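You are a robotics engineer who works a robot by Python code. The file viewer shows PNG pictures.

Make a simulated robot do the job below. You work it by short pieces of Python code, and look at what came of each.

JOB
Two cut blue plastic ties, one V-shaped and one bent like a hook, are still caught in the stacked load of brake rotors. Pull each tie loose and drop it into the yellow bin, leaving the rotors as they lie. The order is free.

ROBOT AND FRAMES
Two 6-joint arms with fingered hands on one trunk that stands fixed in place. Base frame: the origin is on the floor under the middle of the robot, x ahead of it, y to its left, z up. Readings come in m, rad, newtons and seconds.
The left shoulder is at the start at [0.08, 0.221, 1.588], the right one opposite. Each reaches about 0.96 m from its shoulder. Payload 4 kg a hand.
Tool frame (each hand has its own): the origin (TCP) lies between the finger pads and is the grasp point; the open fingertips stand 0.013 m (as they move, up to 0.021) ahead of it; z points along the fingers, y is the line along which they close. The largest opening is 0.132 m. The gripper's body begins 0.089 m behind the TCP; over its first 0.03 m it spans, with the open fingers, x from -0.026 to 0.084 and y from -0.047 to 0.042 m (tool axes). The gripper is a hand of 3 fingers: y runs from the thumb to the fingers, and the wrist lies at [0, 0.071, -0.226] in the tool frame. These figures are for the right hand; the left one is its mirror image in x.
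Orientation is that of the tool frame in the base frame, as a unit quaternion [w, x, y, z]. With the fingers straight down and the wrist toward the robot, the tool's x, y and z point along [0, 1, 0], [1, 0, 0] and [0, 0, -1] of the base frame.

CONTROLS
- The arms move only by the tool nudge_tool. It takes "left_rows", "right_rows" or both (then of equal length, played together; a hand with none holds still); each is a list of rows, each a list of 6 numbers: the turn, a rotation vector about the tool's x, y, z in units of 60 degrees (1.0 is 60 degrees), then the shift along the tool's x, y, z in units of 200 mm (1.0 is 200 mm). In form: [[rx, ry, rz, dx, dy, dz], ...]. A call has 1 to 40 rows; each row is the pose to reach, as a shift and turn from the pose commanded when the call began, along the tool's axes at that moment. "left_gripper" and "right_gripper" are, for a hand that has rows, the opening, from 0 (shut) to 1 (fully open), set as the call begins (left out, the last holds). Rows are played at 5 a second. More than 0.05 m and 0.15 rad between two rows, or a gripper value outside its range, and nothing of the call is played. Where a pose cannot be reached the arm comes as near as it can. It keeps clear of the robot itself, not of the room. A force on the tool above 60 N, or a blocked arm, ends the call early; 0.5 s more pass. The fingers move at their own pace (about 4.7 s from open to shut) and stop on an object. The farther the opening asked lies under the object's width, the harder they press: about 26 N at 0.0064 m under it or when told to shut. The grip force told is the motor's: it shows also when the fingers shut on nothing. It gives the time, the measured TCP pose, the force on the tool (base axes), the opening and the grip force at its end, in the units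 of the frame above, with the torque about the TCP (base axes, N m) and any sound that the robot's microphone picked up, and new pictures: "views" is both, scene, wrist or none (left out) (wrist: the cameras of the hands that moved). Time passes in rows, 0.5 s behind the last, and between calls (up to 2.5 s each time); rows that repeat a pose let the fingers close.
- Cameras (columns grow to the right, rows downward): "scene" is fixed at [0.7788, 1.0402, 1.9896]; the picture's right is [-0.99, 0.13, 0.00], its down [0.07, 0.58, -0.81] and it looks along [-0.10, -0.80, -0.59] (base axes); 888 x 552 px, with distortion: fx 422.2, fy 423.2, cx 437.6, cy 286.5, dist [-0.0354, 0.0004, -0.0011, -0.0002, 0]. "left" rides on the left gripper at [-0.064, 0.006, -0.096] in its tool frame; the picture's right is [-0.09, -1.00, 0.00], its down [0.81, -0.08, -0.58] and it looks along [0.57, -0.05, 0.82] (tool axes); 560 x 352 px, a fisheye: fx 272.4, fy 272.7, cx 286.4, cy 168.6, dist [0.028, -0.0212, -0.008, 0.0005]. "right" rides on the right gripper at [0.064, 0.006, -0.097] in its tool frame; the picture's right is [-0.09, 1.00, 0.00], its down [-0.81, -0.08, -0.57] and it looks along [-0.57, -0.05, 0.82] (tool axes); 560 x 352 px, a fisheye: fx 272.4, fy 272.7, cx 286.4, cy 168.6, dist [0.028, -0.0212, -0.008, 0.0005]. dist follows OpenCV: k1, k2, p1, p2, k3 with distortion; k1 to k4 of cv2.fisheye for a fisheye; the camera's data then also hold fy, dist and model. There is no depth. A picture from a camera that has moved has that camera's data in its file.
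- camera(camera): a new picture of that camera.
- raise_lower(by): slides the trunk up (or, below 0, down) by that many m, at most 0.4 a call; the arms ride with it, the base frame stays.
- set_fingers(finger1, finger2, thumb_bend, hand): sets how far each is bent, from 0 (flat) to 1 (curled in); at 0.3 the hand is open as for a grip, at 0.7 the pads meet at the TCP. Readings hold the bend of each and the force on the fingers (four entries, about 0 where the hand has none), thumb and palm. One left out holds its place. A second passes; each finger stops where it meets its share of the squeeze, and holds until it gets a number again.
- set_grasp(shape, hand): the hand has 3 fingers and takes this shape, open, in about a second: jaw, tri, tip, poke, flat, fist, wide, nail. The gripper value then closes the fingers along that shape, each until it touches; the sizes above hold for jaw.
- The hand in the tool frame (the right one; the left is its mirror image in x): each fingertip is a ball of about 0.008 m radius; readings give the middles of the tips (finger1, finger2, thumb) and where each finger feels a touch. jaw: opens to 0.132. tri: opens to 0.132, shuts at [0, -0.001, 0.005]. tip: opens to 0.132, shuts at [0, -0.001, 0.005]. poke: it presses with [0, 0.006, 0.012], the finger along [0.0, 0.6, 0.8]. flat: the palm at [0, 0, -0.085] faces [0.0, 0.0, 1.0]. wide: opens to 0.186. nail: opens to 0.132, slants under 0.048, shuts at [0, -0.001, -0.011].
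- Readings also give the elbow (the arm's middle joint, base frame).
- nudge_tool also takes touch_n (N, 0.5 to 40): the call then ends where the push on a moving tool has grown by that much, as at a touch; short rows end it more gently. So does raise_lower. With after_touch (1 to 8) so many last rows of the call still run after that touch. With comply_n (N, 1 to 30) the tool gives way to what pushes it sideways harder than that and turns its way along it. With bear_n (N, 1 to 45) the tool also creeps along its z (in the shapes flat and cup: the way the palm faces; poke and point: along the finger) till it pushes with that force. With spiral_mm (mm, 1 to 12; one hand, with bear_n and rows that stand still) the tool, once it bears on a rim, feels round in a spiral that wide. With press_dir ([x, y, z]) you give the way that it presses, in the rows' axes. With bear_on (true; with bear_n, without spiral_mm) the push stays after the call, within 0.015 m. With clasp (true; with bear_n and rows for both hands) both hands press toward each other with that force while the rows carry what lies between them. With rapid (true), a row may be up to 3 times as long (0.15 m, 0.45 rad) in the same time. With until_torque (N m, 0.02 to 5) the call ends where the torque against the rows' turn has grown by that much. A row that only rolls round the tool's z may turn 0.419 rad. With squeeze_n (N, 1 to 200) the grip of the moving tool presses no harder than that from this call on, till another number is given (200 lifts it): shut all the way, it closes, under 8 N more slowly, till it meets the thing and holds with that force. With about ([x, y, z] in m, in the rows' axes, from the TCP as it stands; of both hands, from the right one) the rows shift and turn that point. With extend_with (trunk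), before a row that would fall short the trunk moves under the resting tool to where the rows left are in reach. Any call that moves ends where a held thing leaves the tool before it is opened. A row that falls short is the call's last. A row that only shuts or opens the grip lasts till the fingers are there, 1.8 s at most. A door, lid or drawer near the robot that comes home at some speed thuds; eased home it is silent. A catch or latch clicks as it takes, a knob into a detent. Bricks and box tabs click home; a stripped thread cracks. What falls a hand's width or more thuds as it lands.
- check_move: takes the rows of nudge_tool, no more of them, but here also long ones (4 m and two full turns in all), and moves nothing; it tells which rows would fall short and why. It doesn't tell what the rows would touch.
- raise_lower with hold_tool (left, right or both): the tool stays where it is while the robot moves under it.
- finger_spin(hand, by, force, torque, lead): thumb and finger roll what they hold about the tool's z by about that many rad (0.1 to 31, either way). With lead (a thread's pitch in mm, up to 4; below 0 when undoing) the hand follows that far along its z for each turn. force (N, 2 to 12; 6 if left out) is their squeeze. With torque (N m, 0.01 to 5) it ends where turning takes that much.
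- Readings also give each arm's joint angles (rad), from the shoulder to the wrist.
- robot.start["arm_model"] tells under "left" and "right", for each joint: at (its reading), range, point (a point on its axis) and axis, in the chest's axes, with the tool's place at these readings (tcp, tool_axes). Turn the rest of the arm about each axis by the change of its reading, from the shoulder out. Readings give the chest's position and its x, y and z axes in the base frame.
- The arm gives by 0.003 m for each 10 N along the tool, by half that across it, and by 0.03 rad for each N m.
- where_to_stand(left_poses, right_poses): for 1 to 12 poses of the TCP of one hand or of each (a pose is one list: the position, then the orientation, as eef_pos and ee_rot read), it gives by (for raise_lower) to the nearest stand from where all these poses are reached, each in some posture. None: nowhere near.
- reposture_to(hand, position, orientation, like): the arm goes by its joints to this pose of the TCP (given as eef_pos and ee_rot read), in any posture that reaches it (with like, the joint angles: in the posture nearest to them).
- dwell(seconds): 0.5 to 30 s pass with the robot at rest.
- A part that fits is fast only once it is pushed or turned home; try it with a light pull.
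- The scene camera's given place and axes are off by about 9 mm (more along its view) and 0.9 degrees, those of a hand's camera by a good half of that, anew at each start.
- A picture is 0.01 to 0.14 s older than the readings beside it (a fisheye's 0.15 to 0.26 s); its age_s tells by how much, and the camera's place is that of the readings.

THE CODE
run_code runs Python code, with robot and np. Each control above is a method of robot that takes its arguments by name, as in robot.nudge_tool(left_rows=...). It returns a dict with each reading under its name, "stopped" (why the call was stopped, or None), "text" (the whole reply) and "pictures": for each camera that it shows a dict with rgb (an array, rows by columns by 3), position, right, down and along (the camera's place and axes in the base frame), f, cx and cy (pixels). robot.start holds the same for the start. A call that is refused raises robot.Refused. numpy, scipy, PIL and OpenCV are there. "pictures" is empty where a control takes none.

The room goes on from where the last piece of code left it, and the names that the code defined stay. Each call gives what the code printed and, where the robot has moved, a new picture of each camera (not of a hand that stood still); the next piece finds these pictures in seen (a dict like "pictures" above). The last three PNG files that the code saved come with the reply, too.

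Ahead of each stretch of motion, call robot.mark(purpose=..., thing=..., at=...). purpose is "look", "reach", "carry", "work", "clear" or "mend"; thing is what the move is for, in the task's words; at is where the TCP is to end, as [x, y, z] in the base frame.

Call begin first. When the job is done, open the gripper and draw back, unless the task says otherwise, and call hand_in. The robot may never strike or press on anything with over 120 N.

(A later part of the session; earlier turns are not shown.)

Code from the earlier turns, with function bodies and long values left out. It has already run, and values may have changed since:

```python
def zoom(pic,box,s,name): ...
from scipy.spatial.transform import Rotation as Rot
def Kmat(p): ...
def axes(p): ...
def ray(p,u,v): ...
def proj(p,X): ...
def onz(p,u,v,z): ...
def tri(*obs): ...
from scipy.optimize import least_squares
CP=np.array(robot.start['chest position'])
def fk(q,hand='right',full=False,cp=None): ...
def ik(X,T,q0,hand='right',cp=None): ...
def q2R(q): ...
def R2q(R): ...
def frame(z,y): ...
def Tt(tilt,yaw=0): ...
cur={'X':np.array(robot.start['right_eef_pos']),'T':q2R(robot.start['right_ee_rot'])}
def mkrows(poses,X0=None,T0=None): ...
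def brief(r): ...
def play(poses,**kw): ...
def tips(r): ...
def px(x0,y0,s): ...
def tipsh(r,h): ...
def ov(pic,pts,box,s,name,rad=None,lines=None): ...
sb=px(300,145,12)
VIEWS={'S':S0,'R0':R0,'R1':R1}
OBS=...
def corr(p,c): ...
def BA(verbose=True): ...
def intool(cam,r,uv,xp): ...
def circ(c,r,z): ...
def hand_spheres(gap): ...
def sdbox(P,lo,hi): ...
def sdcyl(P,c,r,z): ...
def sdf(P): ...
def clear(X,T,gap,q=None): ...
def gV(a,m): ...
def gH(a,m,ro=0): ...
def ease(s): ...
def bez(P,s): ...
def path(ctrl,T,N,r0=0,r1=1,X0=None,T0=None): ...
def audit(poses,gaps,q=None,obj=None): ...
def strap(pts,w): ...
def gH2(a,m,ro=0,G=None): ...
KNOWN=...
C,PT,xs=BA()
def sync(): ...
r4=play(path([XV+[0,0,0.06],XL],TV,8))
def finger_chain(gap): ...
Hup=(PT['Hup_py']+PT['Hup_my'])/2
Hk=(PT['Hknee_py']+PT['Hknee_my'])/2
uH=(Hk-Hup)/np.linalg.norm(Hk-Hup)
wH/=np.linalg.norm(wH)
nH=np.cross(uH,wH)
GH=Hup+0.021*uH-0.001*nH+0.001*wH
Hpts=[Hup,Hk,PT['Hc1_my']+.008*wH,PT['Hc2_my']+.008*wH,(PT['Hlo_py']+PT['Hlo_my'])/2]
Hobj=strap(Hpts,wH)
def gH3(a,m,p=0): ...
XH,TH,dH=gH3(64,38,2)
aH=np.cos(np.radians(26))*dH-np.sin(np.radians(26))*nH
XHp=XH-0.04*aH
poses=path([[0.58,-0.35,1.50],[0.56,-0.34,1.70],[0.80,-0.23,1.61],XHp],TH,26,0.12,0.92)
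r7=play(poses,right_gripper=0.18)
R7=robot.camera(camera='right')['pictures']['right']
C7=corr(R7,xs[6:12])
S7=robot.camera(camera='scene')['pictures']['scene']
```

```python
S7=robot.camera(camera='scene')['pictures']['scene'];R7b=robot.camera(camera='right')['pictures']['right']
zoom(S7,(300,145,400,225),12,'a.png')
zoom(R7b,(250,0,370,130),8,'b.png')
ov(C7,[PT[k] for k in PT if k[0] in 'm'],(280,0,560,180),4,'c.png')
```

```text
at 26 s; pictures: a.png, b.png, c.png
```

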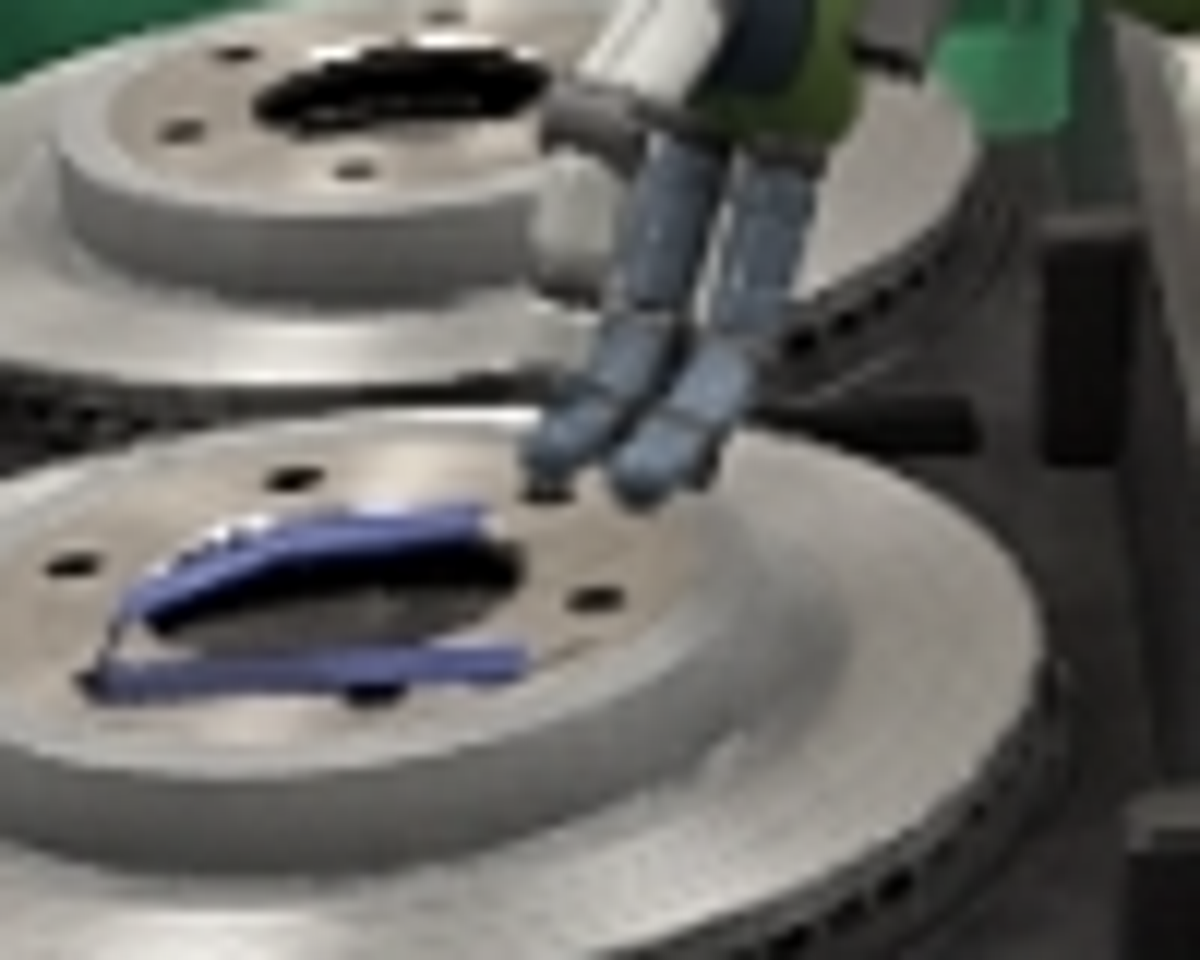

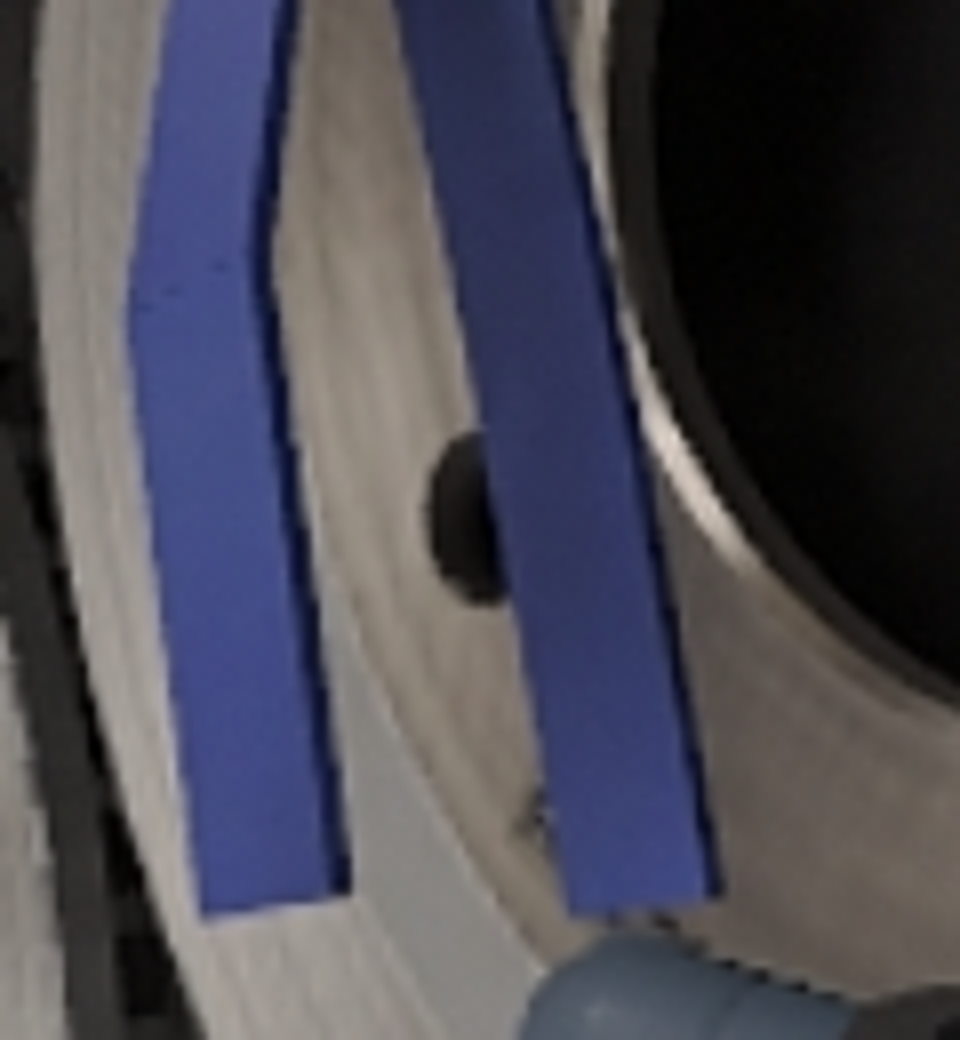

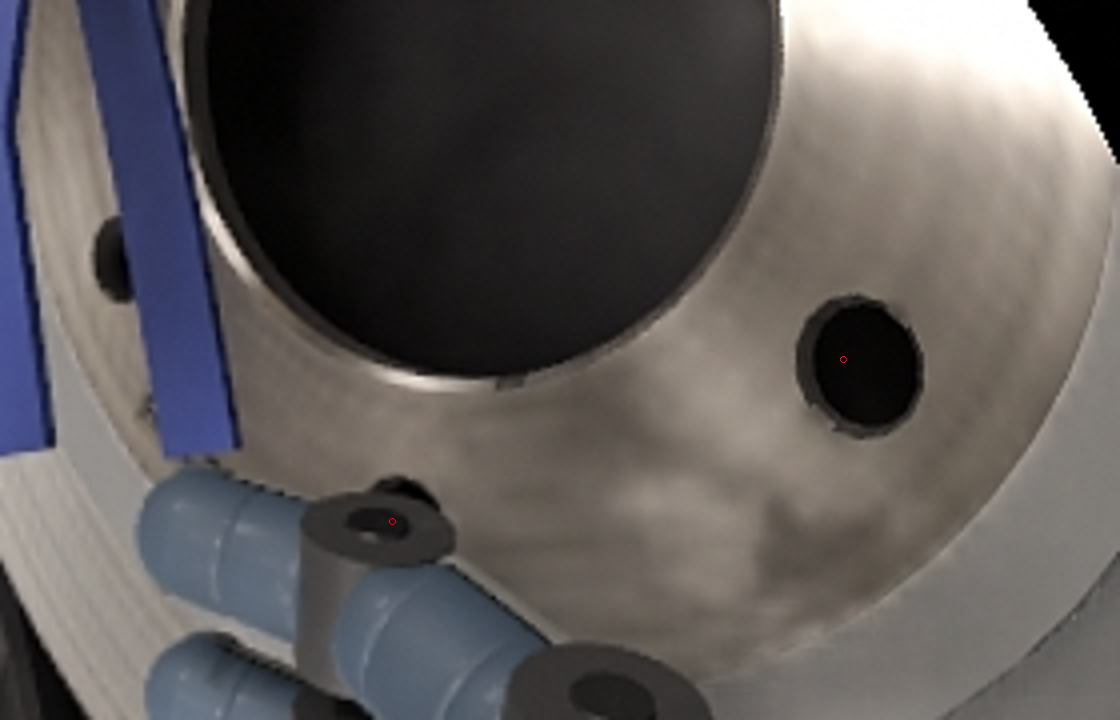

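```python
za=px(250,0,8);zb=px(280,0,4)
VIEWS['R7']=R7b
OBS['mB'].append(('R7',zb(860,366)));OBS['mC'].append(('R7',zb(406,522)))
OBS['mD']=[('S',sb(373,691)),('R7',zb(120,259))]
OBS['Nup_py']=[('S',sb(490,541)),('R7',za(202,921))];OBS['Nup_my']=[('S',sb(484,507)),('R7',za(332,897))]
OBS['Nlo_py']=[('S',sb(529,680)),('R7',za(571,915))];OBS['Nlo_my']=[('S',sb(524,646)),('R7',za(706,901))]
OBS['Nk_py']=[('S',sb(282,562)),('R7',za(128,314))];OBS['Nk_my']=[('S',sb(282,528)),('R7',za(250,254))]
KNOWN+= [('S',tips(r7)[0],sb(553,448),1.0),('S',tips(r7)[1],sb(641,474),1.0)]
C,PT,xs=BA(False)
print(xs[:12],xs[-len(OBS)*3-6:-len(OBS)*3])
for k in PT:
    if k[0] in 'NHm': print(k,PT[k],[round(float(np.linalg.norm(proj(C[v],PT[k])[0]-uv)),1) for v,uv in OBS[k]])
for v,X,uv,sg in KNOWN: print(v,proj(C[v],X)[0]-uv)
Hup=(PT['Nup_py']+PT['Nup_my'])/2;Hk=(PT['Nk_py']+PT['Nk_my'])/2
uH=(Hk-Hup)/np.linalg.norm(Hk-Hup);wH=np.cross([0,0,1],uH);wH/=np.linalg.norm(wH);nH=np.cross(uH,wH)
GH=Hup+0.017*uH-0.001*nH+0.001*wH
print(Hup,uH,GH)
q7=np.array(r7['right_joint angles'])
CP=CP+(np.array(r7['right_eef_pos'])-fk(q7)[0]);print(CP)
sync()
for a in (48,52,55,58,61):
    for m,p in ((38,2),(42,2),(46,0)):
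        X,T,d=gH3(a,m,p);q,e=ik(X,T,q7)
        print(a,m,p,'z',T[:,2].round(2),q.round(2),round(e,4),clear(X,T,.024,q),fk(q,full=True)[2][5].round(3), robot.check_move(right_rows=mkrows([(X,T)]))['text'].split('\n')[0][:80])
print('now',clear(cur['X'],cur['T'],.024,q7),fk(q7,full=True)[2][5])
```

```text
[ 0.0007 -0.0053  0.008  -0.0101  0.004   0.0109 -0.003  -0.0004 -0.0103
  0.0001  0.0031 -0.0055] [-0.0001  0.      0.     -0.0003 -0.0001 -0.0002]
mA [ 0.9561 -0.2221  1.4776] [0.0, 0.5, 0.5]
mB [ 0.8918 -0.2015  1.4778] [0.0, 0.7, 0.4, 0.1]
mC [ 0.8784 -0.1358  1.4777] [0.3, 0.4, 0.0, 0.2]
mE [ 0.9925 -0.111   1.4775] [0.2, 0.5, 0.3]
mF [ 1.0066 -0.1769  1.4775] [0.1, 0.4, 0.7]
Hup_py [ 0.8704 -0.0821  1.5153] [0.6, 0.2, 0.7]
Hup_my [ 0.8687 -0.0984  1.5154] [0.5, 0.6, 0.2]
Hlo_py [ 0.8657 -0.0809  1.4792] [0.9, 0.3, 0.5]
Hlo_my [ 0.864  -0.0979  1.4793] [0.2, 0.3, 0.3]
Hknee_my [ 0.9154 -0.0993  1.5114] [1.1, 0.3, 0.3]
Hknee_py [ 0.9174 -0.0846  1.5116] [0.2, 0.4, 0.7]
Hc1_my [ 0.9557 -0.1039  1.4974] [0.3, 0.3, 0.4]
Hc2_my [ 0.9638 -0.1052  1.4787] [0.1, 0.1, 0.2]
mD [ 0.9278 -0.0894  1.478 ] [0.2, 0.1]
Nup_py [ 0.8981 -0.0892  1.514 ] [0.8, 0.2]
Nup_my [ 0.8976 -0.1065  1.5149] [0.1, 0.1]
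Nlo_py [ 0.8931 -0.0906  1.4783] [0.4, 0.2]
Nlo_my [ 0.8924 -0.1071  1.4794] [0.4, 0.1]
Nk_py [ 0.9447 -0.0921  1.5111] [0.4, 0.1]
Nk_my [ 0.9432 -0.1085  1.5117] [0.7, 0.2]
S [ 0.4593 -0.1924]
S [0.579  0.0156]
S [ 0.8632 -0.2664]
R1 [-4.7695 -1.0546]
R1 [-3.5611 -3.3403]
R1 [ 3.6666 -3.2599]
R2 [-5.2486 -1.9732]
R2 [-2.5496 -0.4554]
R2 [ 2.3867 -1.2935]
S [-0.0622 -0.4099]
S [ 0.1747 -0.5409]
[ 0.8979 -0.0979  1.5144] [ 0.9965 -0.0517 -0.0652] [ 0.9148 -0.0978  1.5123]
[0.0107 0.0033 1.5846]
48 38 2 z [ 0.65  0.55 -0.52] [ 0.07  1.11  0.    0.94 -1.74  1.05 -1.42] 0.0 [0.002 0.033 0.002] [ 0.757 -0.268  1.577] every row is in reach
48 42 2 z [ 0.64  0.52 -0.56] [ 0.07  1.13  0.    0.94 -1.8   1.09 -1.41] 0.0 [0.004 0.045 0.01 ] [ 0.759 -0.265  1.59 ] every row is in reach
48 46 0 z [ 0.66  0.48 -0.58] [ 0.06  1.14  0.    0.95 -1.85  1.11 -1.44] 0.0 [0.005 0.051 0.015] [ 0.757 -0.26   1.596] every row is in reach
52 38 2 z [ 0.6   0.59 -0.54] [ 0.08  1.17  0.    0.84 -1.7   1.11 -1.43] 0.0 [0.003 0.042 0.005] [ 0.77  -0.277  1.582] every row is in reach
52 42 2 z [ 0.59  0.56 -0.59] [ 0.08  1.19  0.    0.82 -1.76  1.14 -1.43] 0.0 [0.005 0.054 0.015] [ 0.771 -0.273  1.595] every row is in reach
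52 46 0 z [ 0.6   0.52 -0.61] [ 0.07  1.2   0.    0.84 -1.81  1.16 -1.45] 0.0 [0.006 0.061 0.021] [ 0.769 -0.268  1.603] every row is in reach
55 38 2 z [ 0.55  0.62 -0.56] [ 0.09  1.22  0.    0.73 -1.66  1.15 -1.45] 0.0 [0.004 0.049 0.009] [ 0.779 -0.283  1.586] every row is in reach
55 42 2 z [ 0.55  0.58 -0.6 ] [ 0.09  1.25  0.    0.72 -1.73  1.17 -1.45] 0.0 [0.006 0.061 0.02 ] [ 0.781 -0.279  1.599] every row is in reach
55 46 0 z [ 0.56  0.54 -0.63] [ 0.08  1.25  0.    0.74 -1.79  1.2  -1.47] 0.0 [0.007 0.068 0.027] [ 0.779 -0.273  1.608] every row is in reach
58 38 2 z [ 0.51  0.64 -0.57] [ 0.1   1.29  0.    0.6  -1.63  1.19 -1.49] 0.0 [0.004 0.055 0.016] [ 0.79  -0.289  1.589] every row is in reach
58 42 2 z [ 0.5   0.6  -0.62] [ 0.09  1.32  0.    0.58 -1.7   1.21 -1.49] 0.0 [0.006 0.067 0.029] [ 0.791 -0.284  1.602] every row is in reach
58 46 0 z [ 0.52  0.56 -0.64] [ 0.08  1.32  0.    0.61 -1.76  1.23 -1.5 ] 0.0 [0.008 0.07  0.035] [ 0.789 -0.278  1.612] every row is in reach
61 38 2 z [ 0.46  0.67 -0.58] [ 0.1   1.39  0.    0.39 -1.59  1.23 -1.58] 0.0 [0.005 0.059 0.029] [ 0.8   -0.295  1.592] every row is in reach
61 42 2 z [ 0.46  0.63 -0.63] [ 0.1   1.44  0.    0.34 -1.65  1.24 -1.59] 0.0 [0.007 0.068 0.043] [ 0.802 -0.289  1.606] every row is in reach
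61 46 0 z [ 0.47  0.58 -0.66] [ 0.09  1.42  0.    0.41 -1.72  1.26 -1.57] 0.0 [0.008 0.072 0.048] [ 0.8   -0.283  1.615] every row is in reach
now [0.024 0.072 0.033] [ 0.7704 -0.3194  1.615 ]
at 26 s; pictures: scene
```

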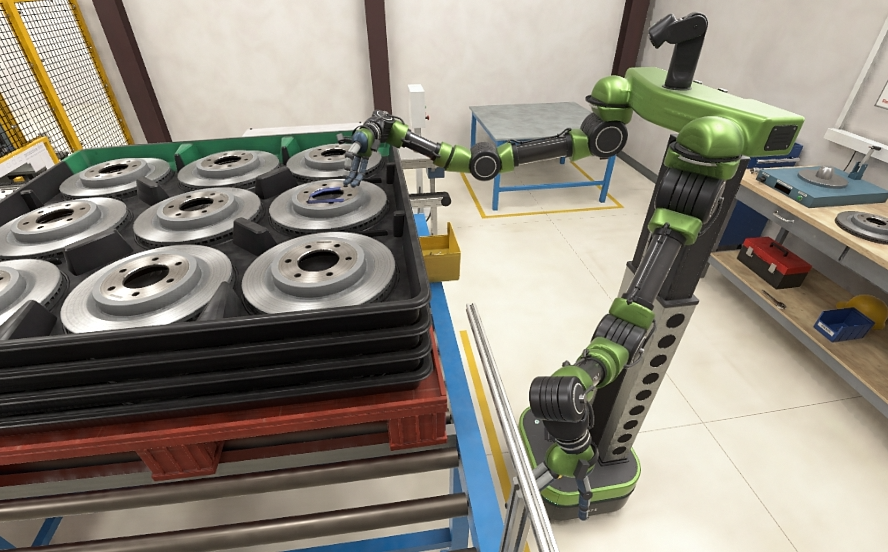

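```python
XH,TH,dH=gH3(59.5,39,2)
aH=np.cos(np.radians(26))*dH-np.sin(np.radians(26))*nH
sh=Hup-(PT['Hup_py']+PT['Hup_my'])/2
Hpts=[Hup,Hk,PT['Hc1_my']+.008*wH+sh,PT['Hc2_my']+.008*wH+sh,(PT['Nlo_py']+PT['Nlo_my'])/2];Hobj=strap(Hpts,wH)
poses=path([XH-0.022*aH,XH],TH,6)
audit(poses,.023,obj=Hobj)
robot.mark(purpose='reach',thing='hook-shaped tie',at=list(XH))
r8=play(poses);brief(r8)
R8=robot.camera(camera='right')['pictures']['right'];C8=corr(R8,xs[6:12])
ov(C8,[PT[k] for k in PT if k[0] in 'N']+list(tips(r8))+[GH],(200,40,420,240),5,'a.png')
S8=robot.camera(camera='scene')['pictures']['scene']
zoom(S8,(300,110,460,230),7,'b.png')
```

```text
[ 0.879 -0.121  1.532] [ 0.14  1.26  0.    0.74 -1.65  1.3  -1.31] 0.0 [0.023 0.071 0.032] 0.022
[ 0.887 -0.119  1.529] [ 0.14  1.28  0.    0.69 -1.65  1.29 -1.36] 0.0 [0.02  0.069 0.031] 0.019
[ 0.896 -0.116  1.526] [ 0.13  1.3   0.    0.62 -1.64  1.27 -1.41] 0.0 [0.016 0.066 0.03 ] 0.012
[ 0.903 -0.111  1.522] [ 0.12  1.32  0.    0.56 -1.63  1.25 -1.46] 0.0 [0.012 0.064 0.029] 0.008
[ 0.909 -0.105  1.518] [ 0.11  1.34  0.    0.53 -1.63  1.23 -1.5 ] 0.0 [0.008 0.062 0.027] 0.008
[ 0.912 -0.101  1.515] [ 0.1   1.34  0.    0.51 -1.63  1.21 -1.52] 0.0 [0.005 0.061 0.024] 0.007
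t 28.2
stopped None
right_eef_pos [0.9133, -0.1013, 1.5168]
right_ee_rot [-0.405, 0.878, -0.157, 0.202]
right_ft_force [-0.4, 0.4, -0.4]
right_wrist_torque [-0.04, 0.01, -0.02]
right_finger_gap 0.0232
right_grip_force 0.0
right_shape jaw
right_bend [0.63, 0.63, 0.63]
right_finger forces [0.0, 0.0, 0.0, 0.0, 0.0, 0.0]
right_fingertips [[0.0117, 0.0199, 0.0048], [-0.0117, 0.0197, 0.0046], [0.0, -0.0207, 0.0039]]
right_joint angles [0.103, 1.34, 0.0, 0.511, -1.623, 1.216, -1.52]
right_elbow [0.4525, -0.2586, 1.5398]
chest position [0.0061, 0.0023, 1.5872]
at 28 s; pictures: scene, right, a.png, b.png
```

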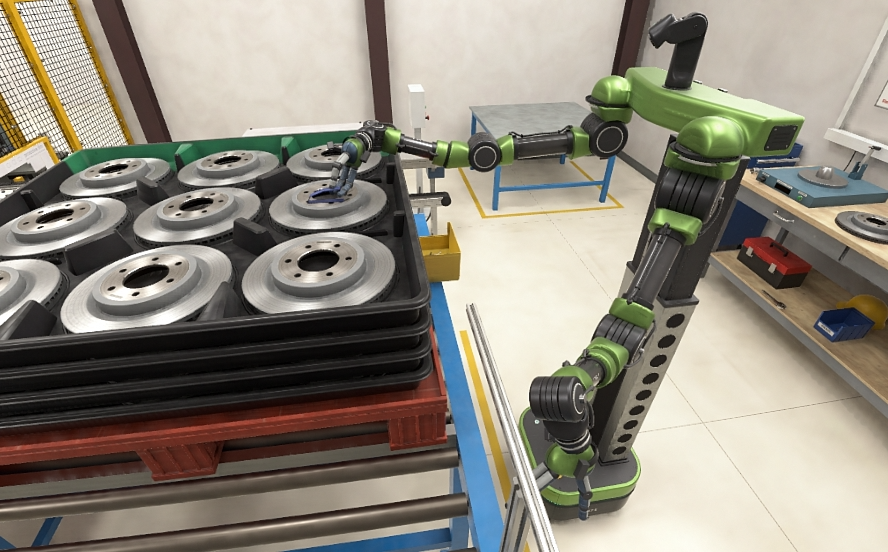

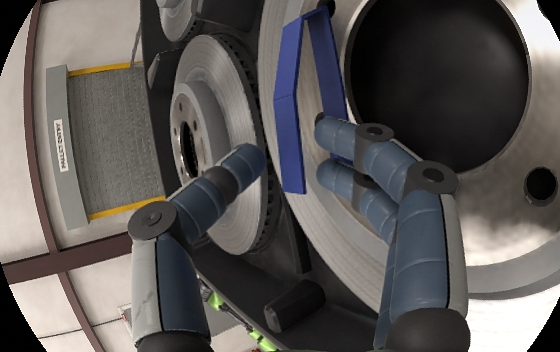

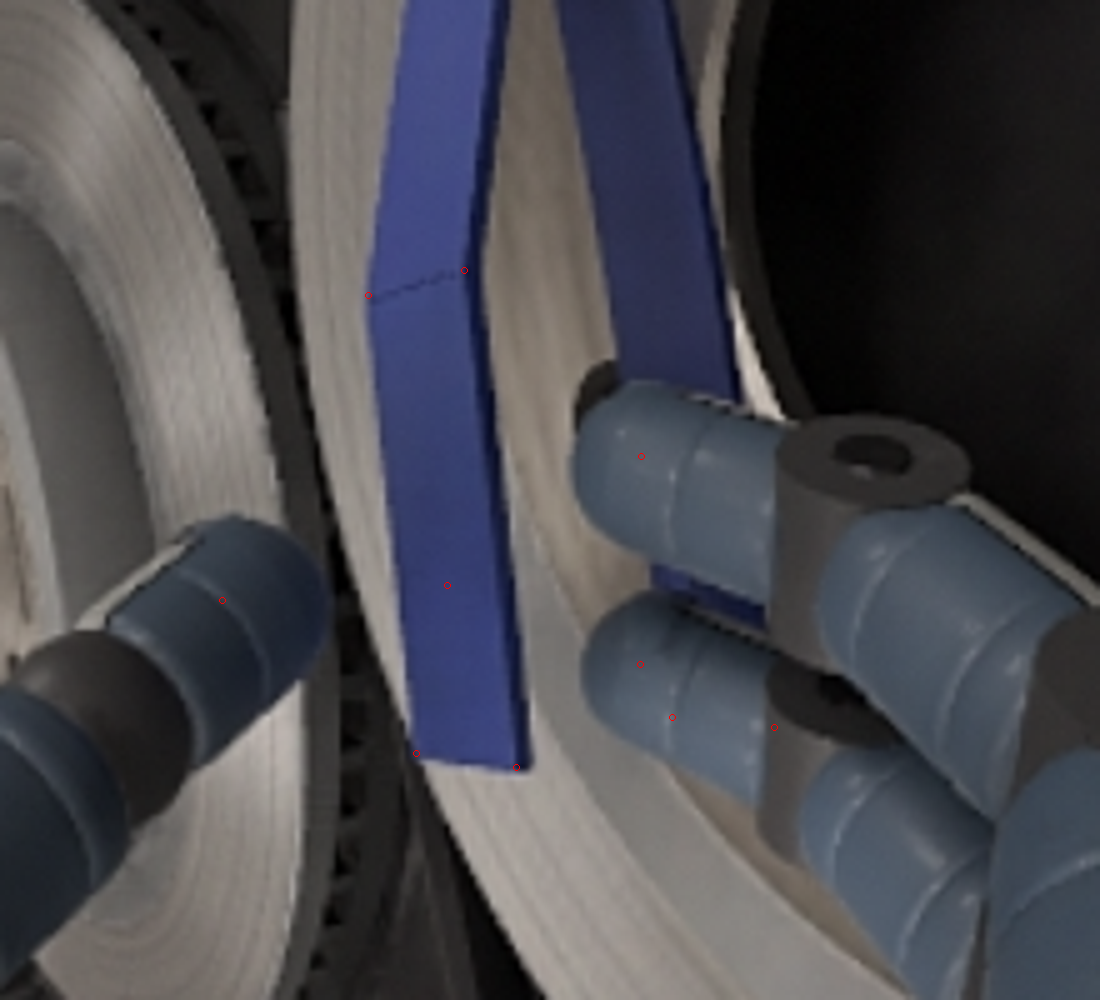

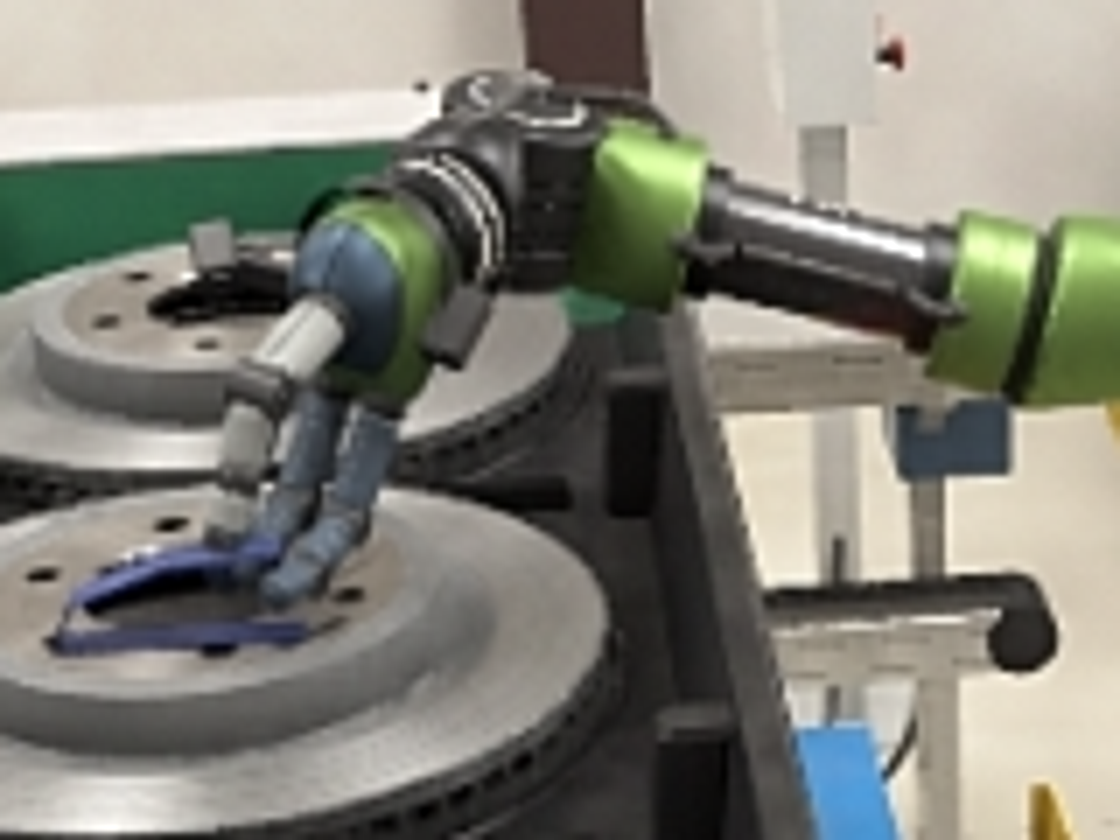

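```python
XH2=XH+np.array([0,0.0007,-0.001])
r9=play([(XH2,TH)]*2,right_gripper=0.0);brief(r9);print(r9.get('right_touch'))
R9=robot.camera(camera='right')['pictures']['right']
zoom(R9,(180,0,440,240),4,'a.png')
S9=robot.camera(camera='scene')['pictures']['scene']
zoom(S9,(290,130,400,230),9,'b.png')
```

```text
t 29.2
stopped None
right_eef_pos [0.9113, -0.1009, 1.5152]
right_ee_rot [-0.405, 0.878, -0.157, 0.202]
right_ft_force [0.2, 0.4, -0.1]
right_wrist_torque [0.01, 0.01, 0.02]
right_finger_gap 0.004
right_grip_force 9.2
right_shape jaw
right_bend [0.68, 0.7, 0.68]
right_finger forces [0.0, 0.0, 0.0, 0.0, 0.3, 0.0]
right_fingertips [[0.0118, 0.0102, 0.0062], [-0.0123, 0.0073, 0.0048], [-0.0005, -0.0142, 0.004]]
right_joint angles [0.101, 1.333, 0.0, 0.522, -1.625, 1.216, -1.515]
right_elbow [0.4484, -0.2602, 1.5337]
chest position [0.0059, 0.0024, 1.5872]
None
at 29 s; pictures: scene, right, a.png, b.png
```

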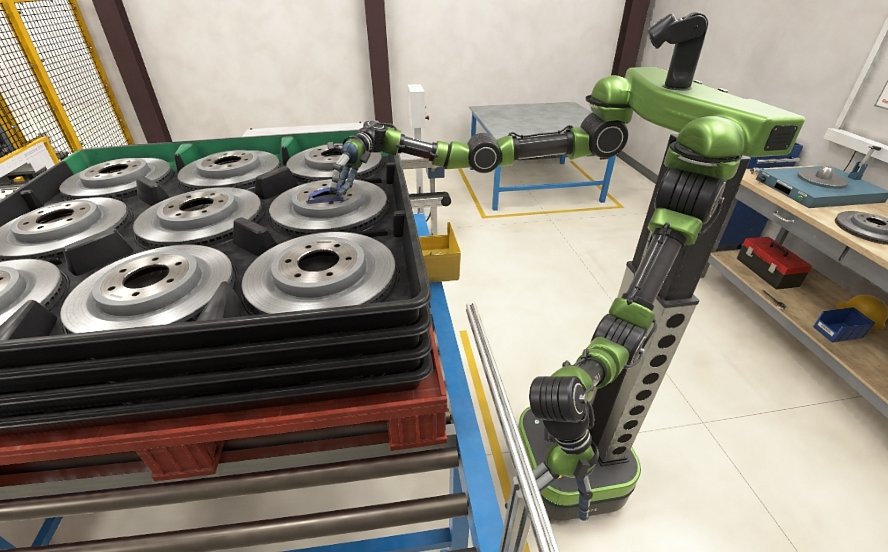

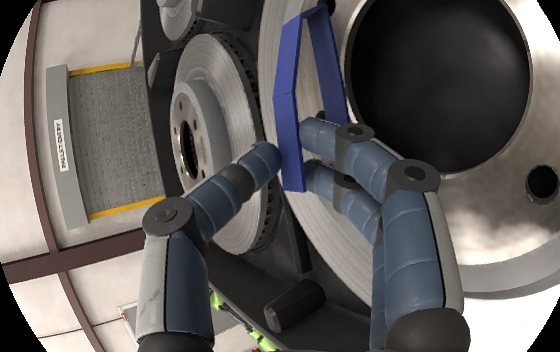

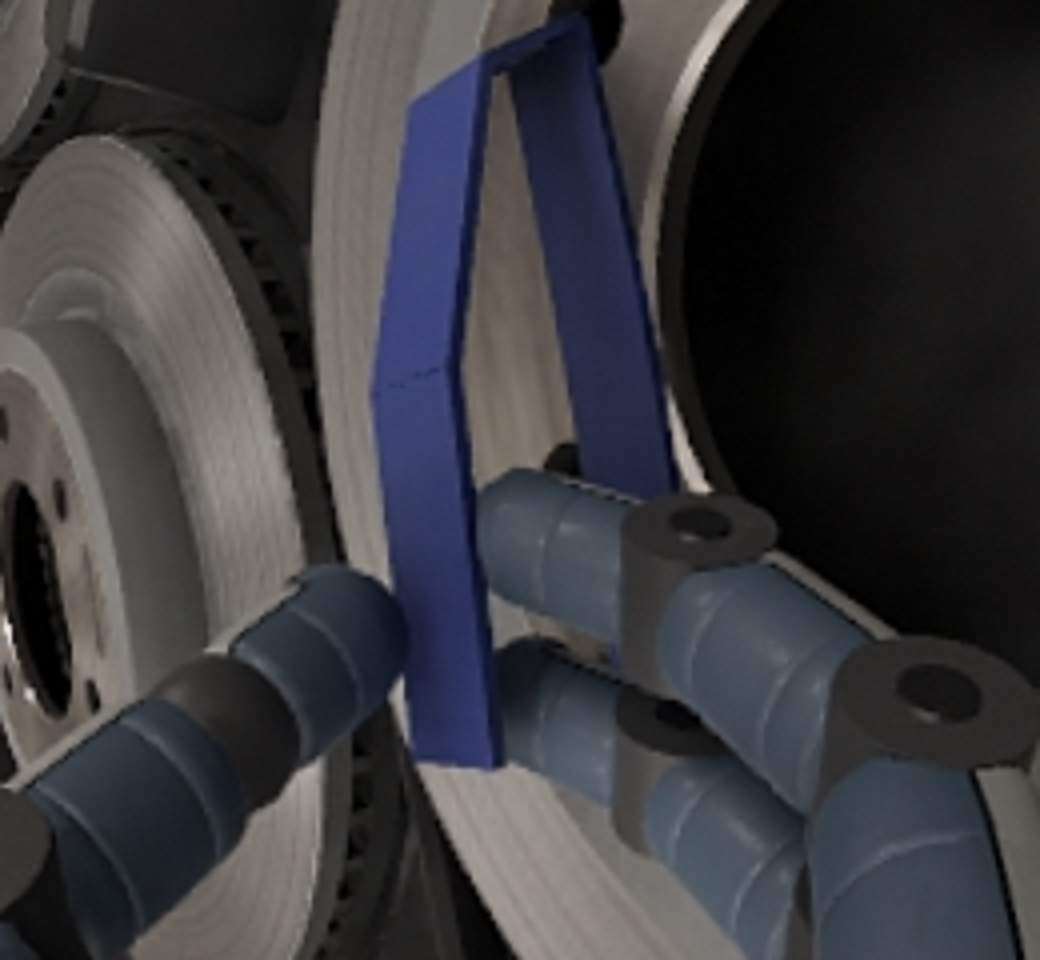

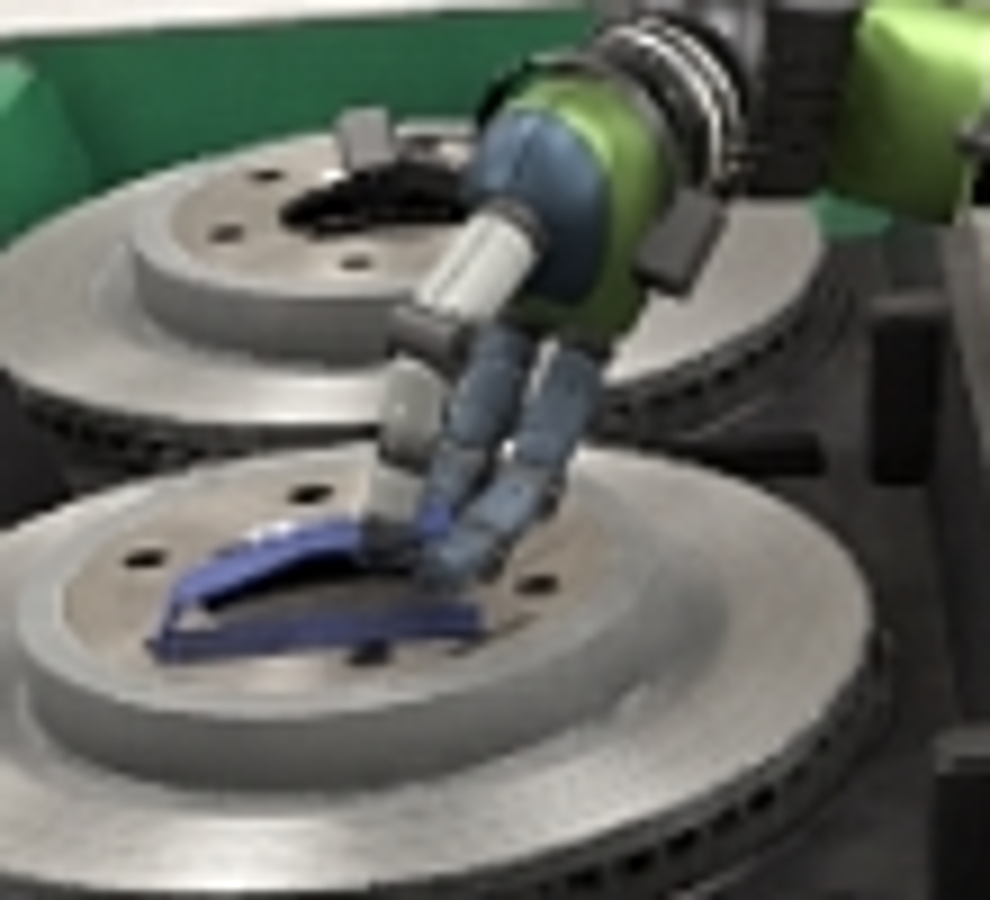

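```python
r9=robot.dwell(seconds=0.5);brief(r9);print(r9.get('right_touch'))
R9=robot.camera(camera='right')['pictures']['right']
zoom(R9,(180,0,440,240),4,'a.png')
ff=r9['right_finger forces']
if ff[4]>5 and ff[0]+ff[1]>5:
    XL=XH2+np.array([-0.03,-0.012,0.07])
    robot.mark(purpose='work',thing='hook-shaped tie',at=list(XL))
    r10=play(path([XH2+[-0.002,0,0.045],XL],TH,7));brief(r10);print(r10.get('right_touch'))
    R10=robot.camera(camera='right')['pictures']['right']
    zoom(R10,(180,0,440,240),4,'b.png')
    S10=robot.camera(camera='scene')['pictures']['scene']
    zoom(S10,(290,110,400,230),9,'c.png')
```

```text
t 29.7
stopped None
right_eef_pos [0.9116, -0.101, 1.515]
right_ee_rot [-0.405, 0.878, -0.158, 0.202]
right_ft_force [-0.3, -0.2, 0.2]
right_wrist_torque [0.0, 0.01, -0.02]
right_finger_gap 0.002
right_grip_force 26.3
right_shape jaw
right_bend [0.72, 0.74, 0.78]
right_finger forces [10.6, 0.1, 0.1, 0.1, 17.3, 0.0]
right_fingertips [[0.0123, 0.0041, 0.0027], [-0.0119, 0.0015, 0.0014], [-0.0001, -0.0026, 0.0001]]
right_joint angles [0.101, 1.333, 0.0, 0.522, -1.625, 1.216, -1.515]
right_elbow [0.4484, -0.2602, 1.5337]
chest position [0.0062, 0.0023, 1.5872]
[[0.0071, 0.001, 0.0023], None, [0.0004, -0.0003, 0.0012]]
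t 32.5
stopped None
right_eef_pos [0.8816, -0.1139, 1.5846]
right_ee_rot [-0.406, 0.877, -0.157, 0.202]
right_ft_force [-0.1, 0.1, -0.1]
right_wrist_torque [-0.01, -0.01, -0.02]
right_finger_gap 0.0011
right_grip_force 26.1
right_shape jaw
right_bend [0.72, 0.74, 0.77]
right_finger forces [11.9, 0.0, 0.0, 0.1, 19.1, 0.0]
right_fingertips [[0.0121, 0.0025, 0.0026], [-0.0119, -0.0005, 0.0025], [-0.0001, -0.0026, 0.0001]]
right_joint angles [0.124, 1.299, 0.0, 0.812, -1.703, 1.26, -1.251]
right_elbow [0.4493, -0.2667, 1.5231]
chest position [0.0061, 0.0022, 1.5872]
[[0.007, 0.0008, 0.0024], None, [0.0005, -0.001, 0.0021]]
at 33 s; pictures: scene, right, a.png, b.png, c.png
```

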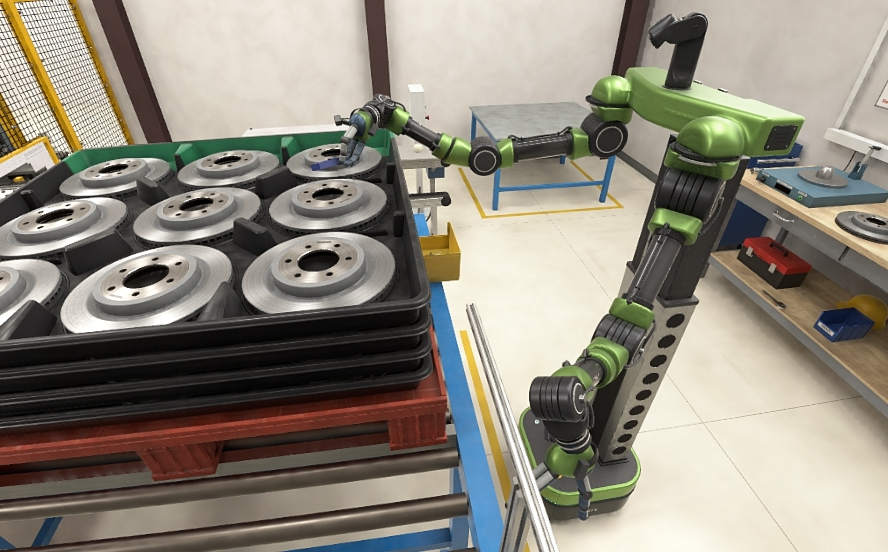

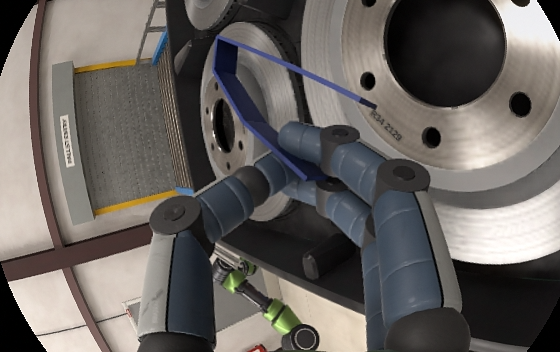

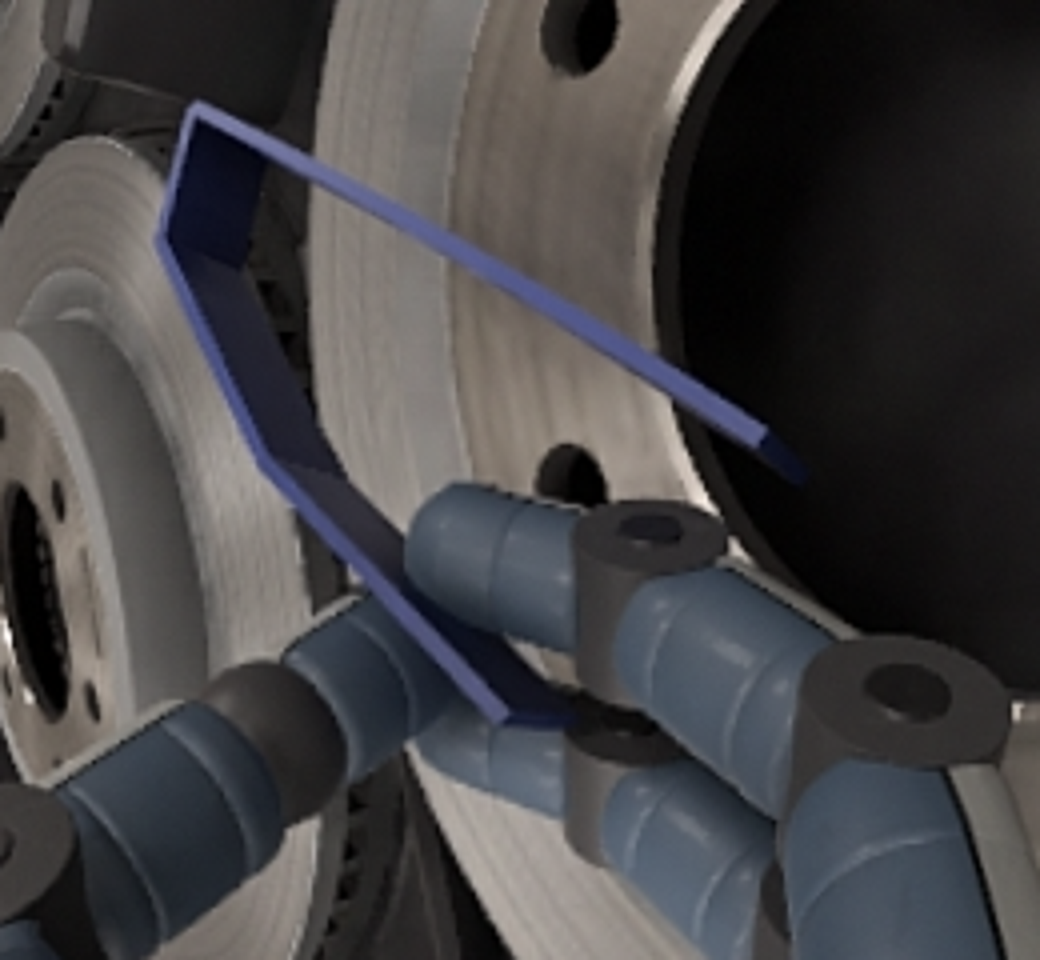

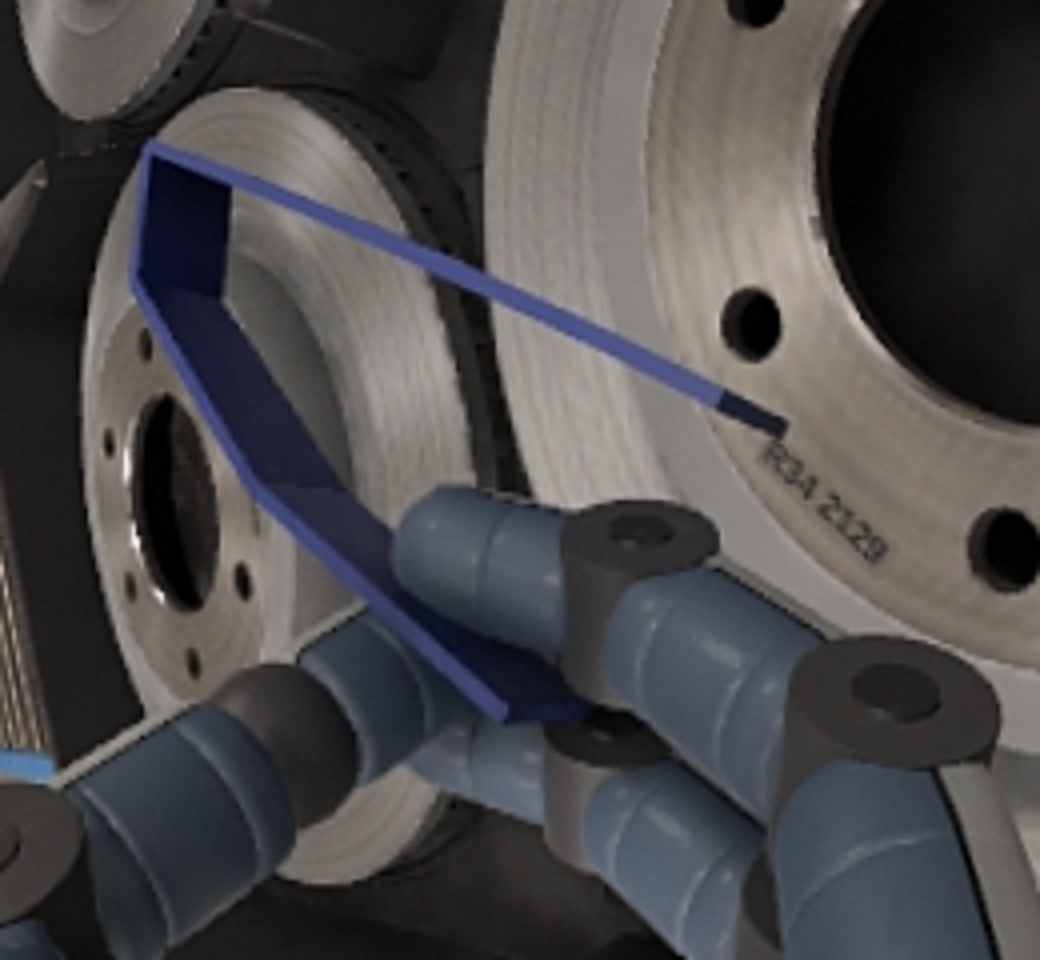

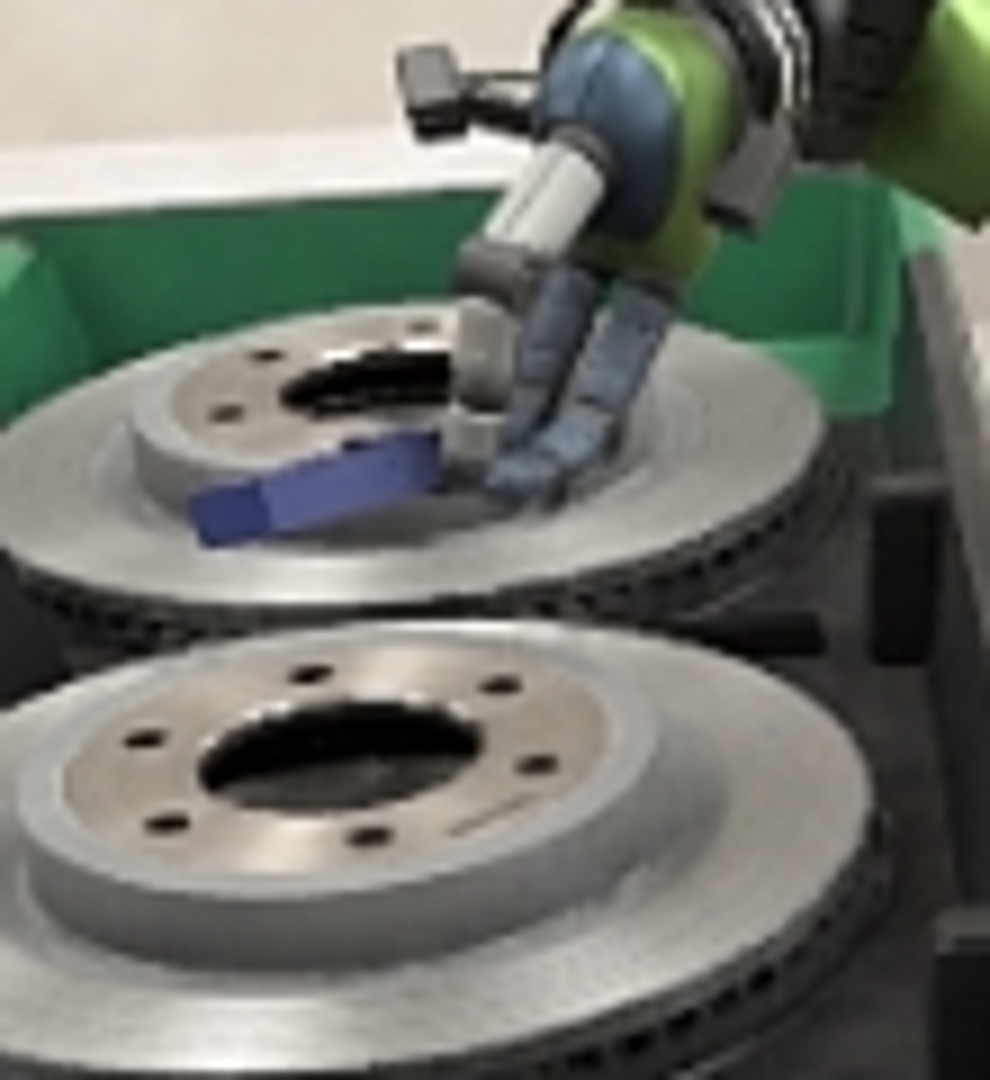

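```python
C10=corr(R10,xs[6:12]);va=px(180,0,4);vb=px(290,110,9)
T10=q2R(r10['right_ee_rot']);X10=np.array(r10['right_eef_pos'])
mod=np.array([PT[k] for k in ('Hup_my','Hup_py','Hknee_my','Hknee_py','Hc1_my','Hc2_my','Hlo_my','Hlo_py')]+[PT['Hc1_my']+.016*wH]);mod=mod-(PT['Hup_my']+PT['Hup_py'])/2
uv=np.array([va(500,722),va(590,714),va(250,490),va(345,489),va(131,280),va(148,138),va(720,400),va(785,430),va(222,298)])
def f(x):
    W=Rot.from_rotvec(x[:3]).apply(mod)+x[3:]
    return np.r_[(proj(C10,W)-uv).ravel(),(proj(C['S'],W[[5,4]])-np.array([vb(186,497),vb(262,478)])).ravel()]
s=least_squares(f,np.r_[-1,0,0.4,X10],x_scale=[1,1,1,.05,.05,.05]);print(s.fun.round(1))
W=Rot.from_rotvec(s.x[:3]).apply(mod)+s.x[3:];Hh=(W-X10)@T10;print(W-X10,Hh,sep='\n')
for z,y in (([0.60,0.22,-0.77],[0.1,-1,-0.25]),([0.35,0.45,-0.82],[0.2,-0.9,-0.4]),([0.25,0.55,-0.8],[0.1,-0.8,-0.55]),([0.15,0.55,-0.82],[0.0,-0.8,-0.55]),([0.15,0.45,-0.88],[-0.2,-0.8,-0.5])):
    T=frame(z,y);O=Hh@T.T;c=(O.max(0)+O.min(0))/2;X=np.array([0.598-c[0],-0.335-c[1],1.18])
    q,e=ik(X,T,[.56,.27,0,1.7,-1.9,1.8,-1.9]);print(X,q.round(2),round(e,4),clear(X,T,.06,q),'ext',O.min(0),O.max(0),sdf(X+O).min(),'width dir',((Hh[1]-Hh[0])@T.T/.016).round(2))
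```

```text
[ 0.1  0.9 -0.4  0.   2.5 -2.1 -1.   0.8  0.1 -1.  -0.3  1.2 -0.9 -0.2
  0.8  0.1 -0.7  0.4  0.3 -0.9 -0.9 -0.2]
[[-0.0052 -0.0211  0.012 ]
 [-0.0077 -0.0168 -0.0036]
 [ 0.0249  0.0148  0.0128]
 [ 0.0227  0.0192 -0.0011]
 [ 0.0601  0.0393  0.0142]
 [ 0.0798  0.0356  0.0103]
 [ 0.0205 -0.0445  0.0011]
 [ 0.0178 -0.0402 -0.0151]
 [ 0.0571  0.0429 -0.001 ]]
[[ 0.0075  0.0044 -0.0233]
 [-0.0001  0.014  -0.0125]
 [ 0.018  -0.0219  0.0141]
 [ 0.011  -0.0136  0.0241]
 [ 0.0382 -0.0422  0.0461]
 [ 0.056  -0.039   0.0555]
 [ 0.0376  0.0245 -0.0197]
 [ 0.0297  0.0347 -0.0086]
 [ 0.0305 -0.0322  0.056 ]]
[ 0.5644 -0.3404  1.18  ] [ 0.6   0.17  0.    1.86 -1.95  1.87 -1.94] 0.0 [-0.003  0.047  0.113] ext [-0.0076 -0.0377 -0.0178] [0.0748 0.0485 0.0324] 0.025778517438767246 width dir [ 0.07 -0.41 -0.93]
[ 0.5674 -0.3485  1.18  ] [ 0.61  0.33  0.    1.61 -1.82  2.01 -1.8 ] 0.0239 [0.01  0.047 0.088] ext [-0.0017 -0.0341 -0.0207] [0.0628 0.0611 0.0214] 0.03475702420498006 width dir [-0.08 -0.25 -0.99]
[ 0.5669 -0.3471  1.18  ] [ 0.62  0.38  0.    1.49 -1.72  2.01 -1.64] 0.0219 [0.008 0.044 0.075] ext [-0.0019 -0.0354 -0.0192] [0.0641 0.0597 0.0181] 0.03402527879200501 width dir [-0.24 -0.11 -0.99]
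[ 0.5671 -0.346   1.18  ] [ 0.6   0.42  0.    1.44 -1.73  2.01 -1.51] 0.0214 [0.007 0.048 0.074] ext [-0.002  -0.0361 -0.0242] [0.0638 0.0582 0.0176] 0.03410001326876466 width dir [-0.37 -0.09 -0.95]
[ 0.5651 -0.3378  1.18  ] [ 0.58  0.4   0.    1.55 -1.84  1.97 -1.34] 0.0 [-0.003  0.055  0.091] ext [-0.005  -0.0412 -0.0331] [0.0708 0.0468 0.0186] 0.029102734255143314 width dir [-0.49 -0.09 -0.89]
at 33 s; pictures: none, as the robot has not moved
```

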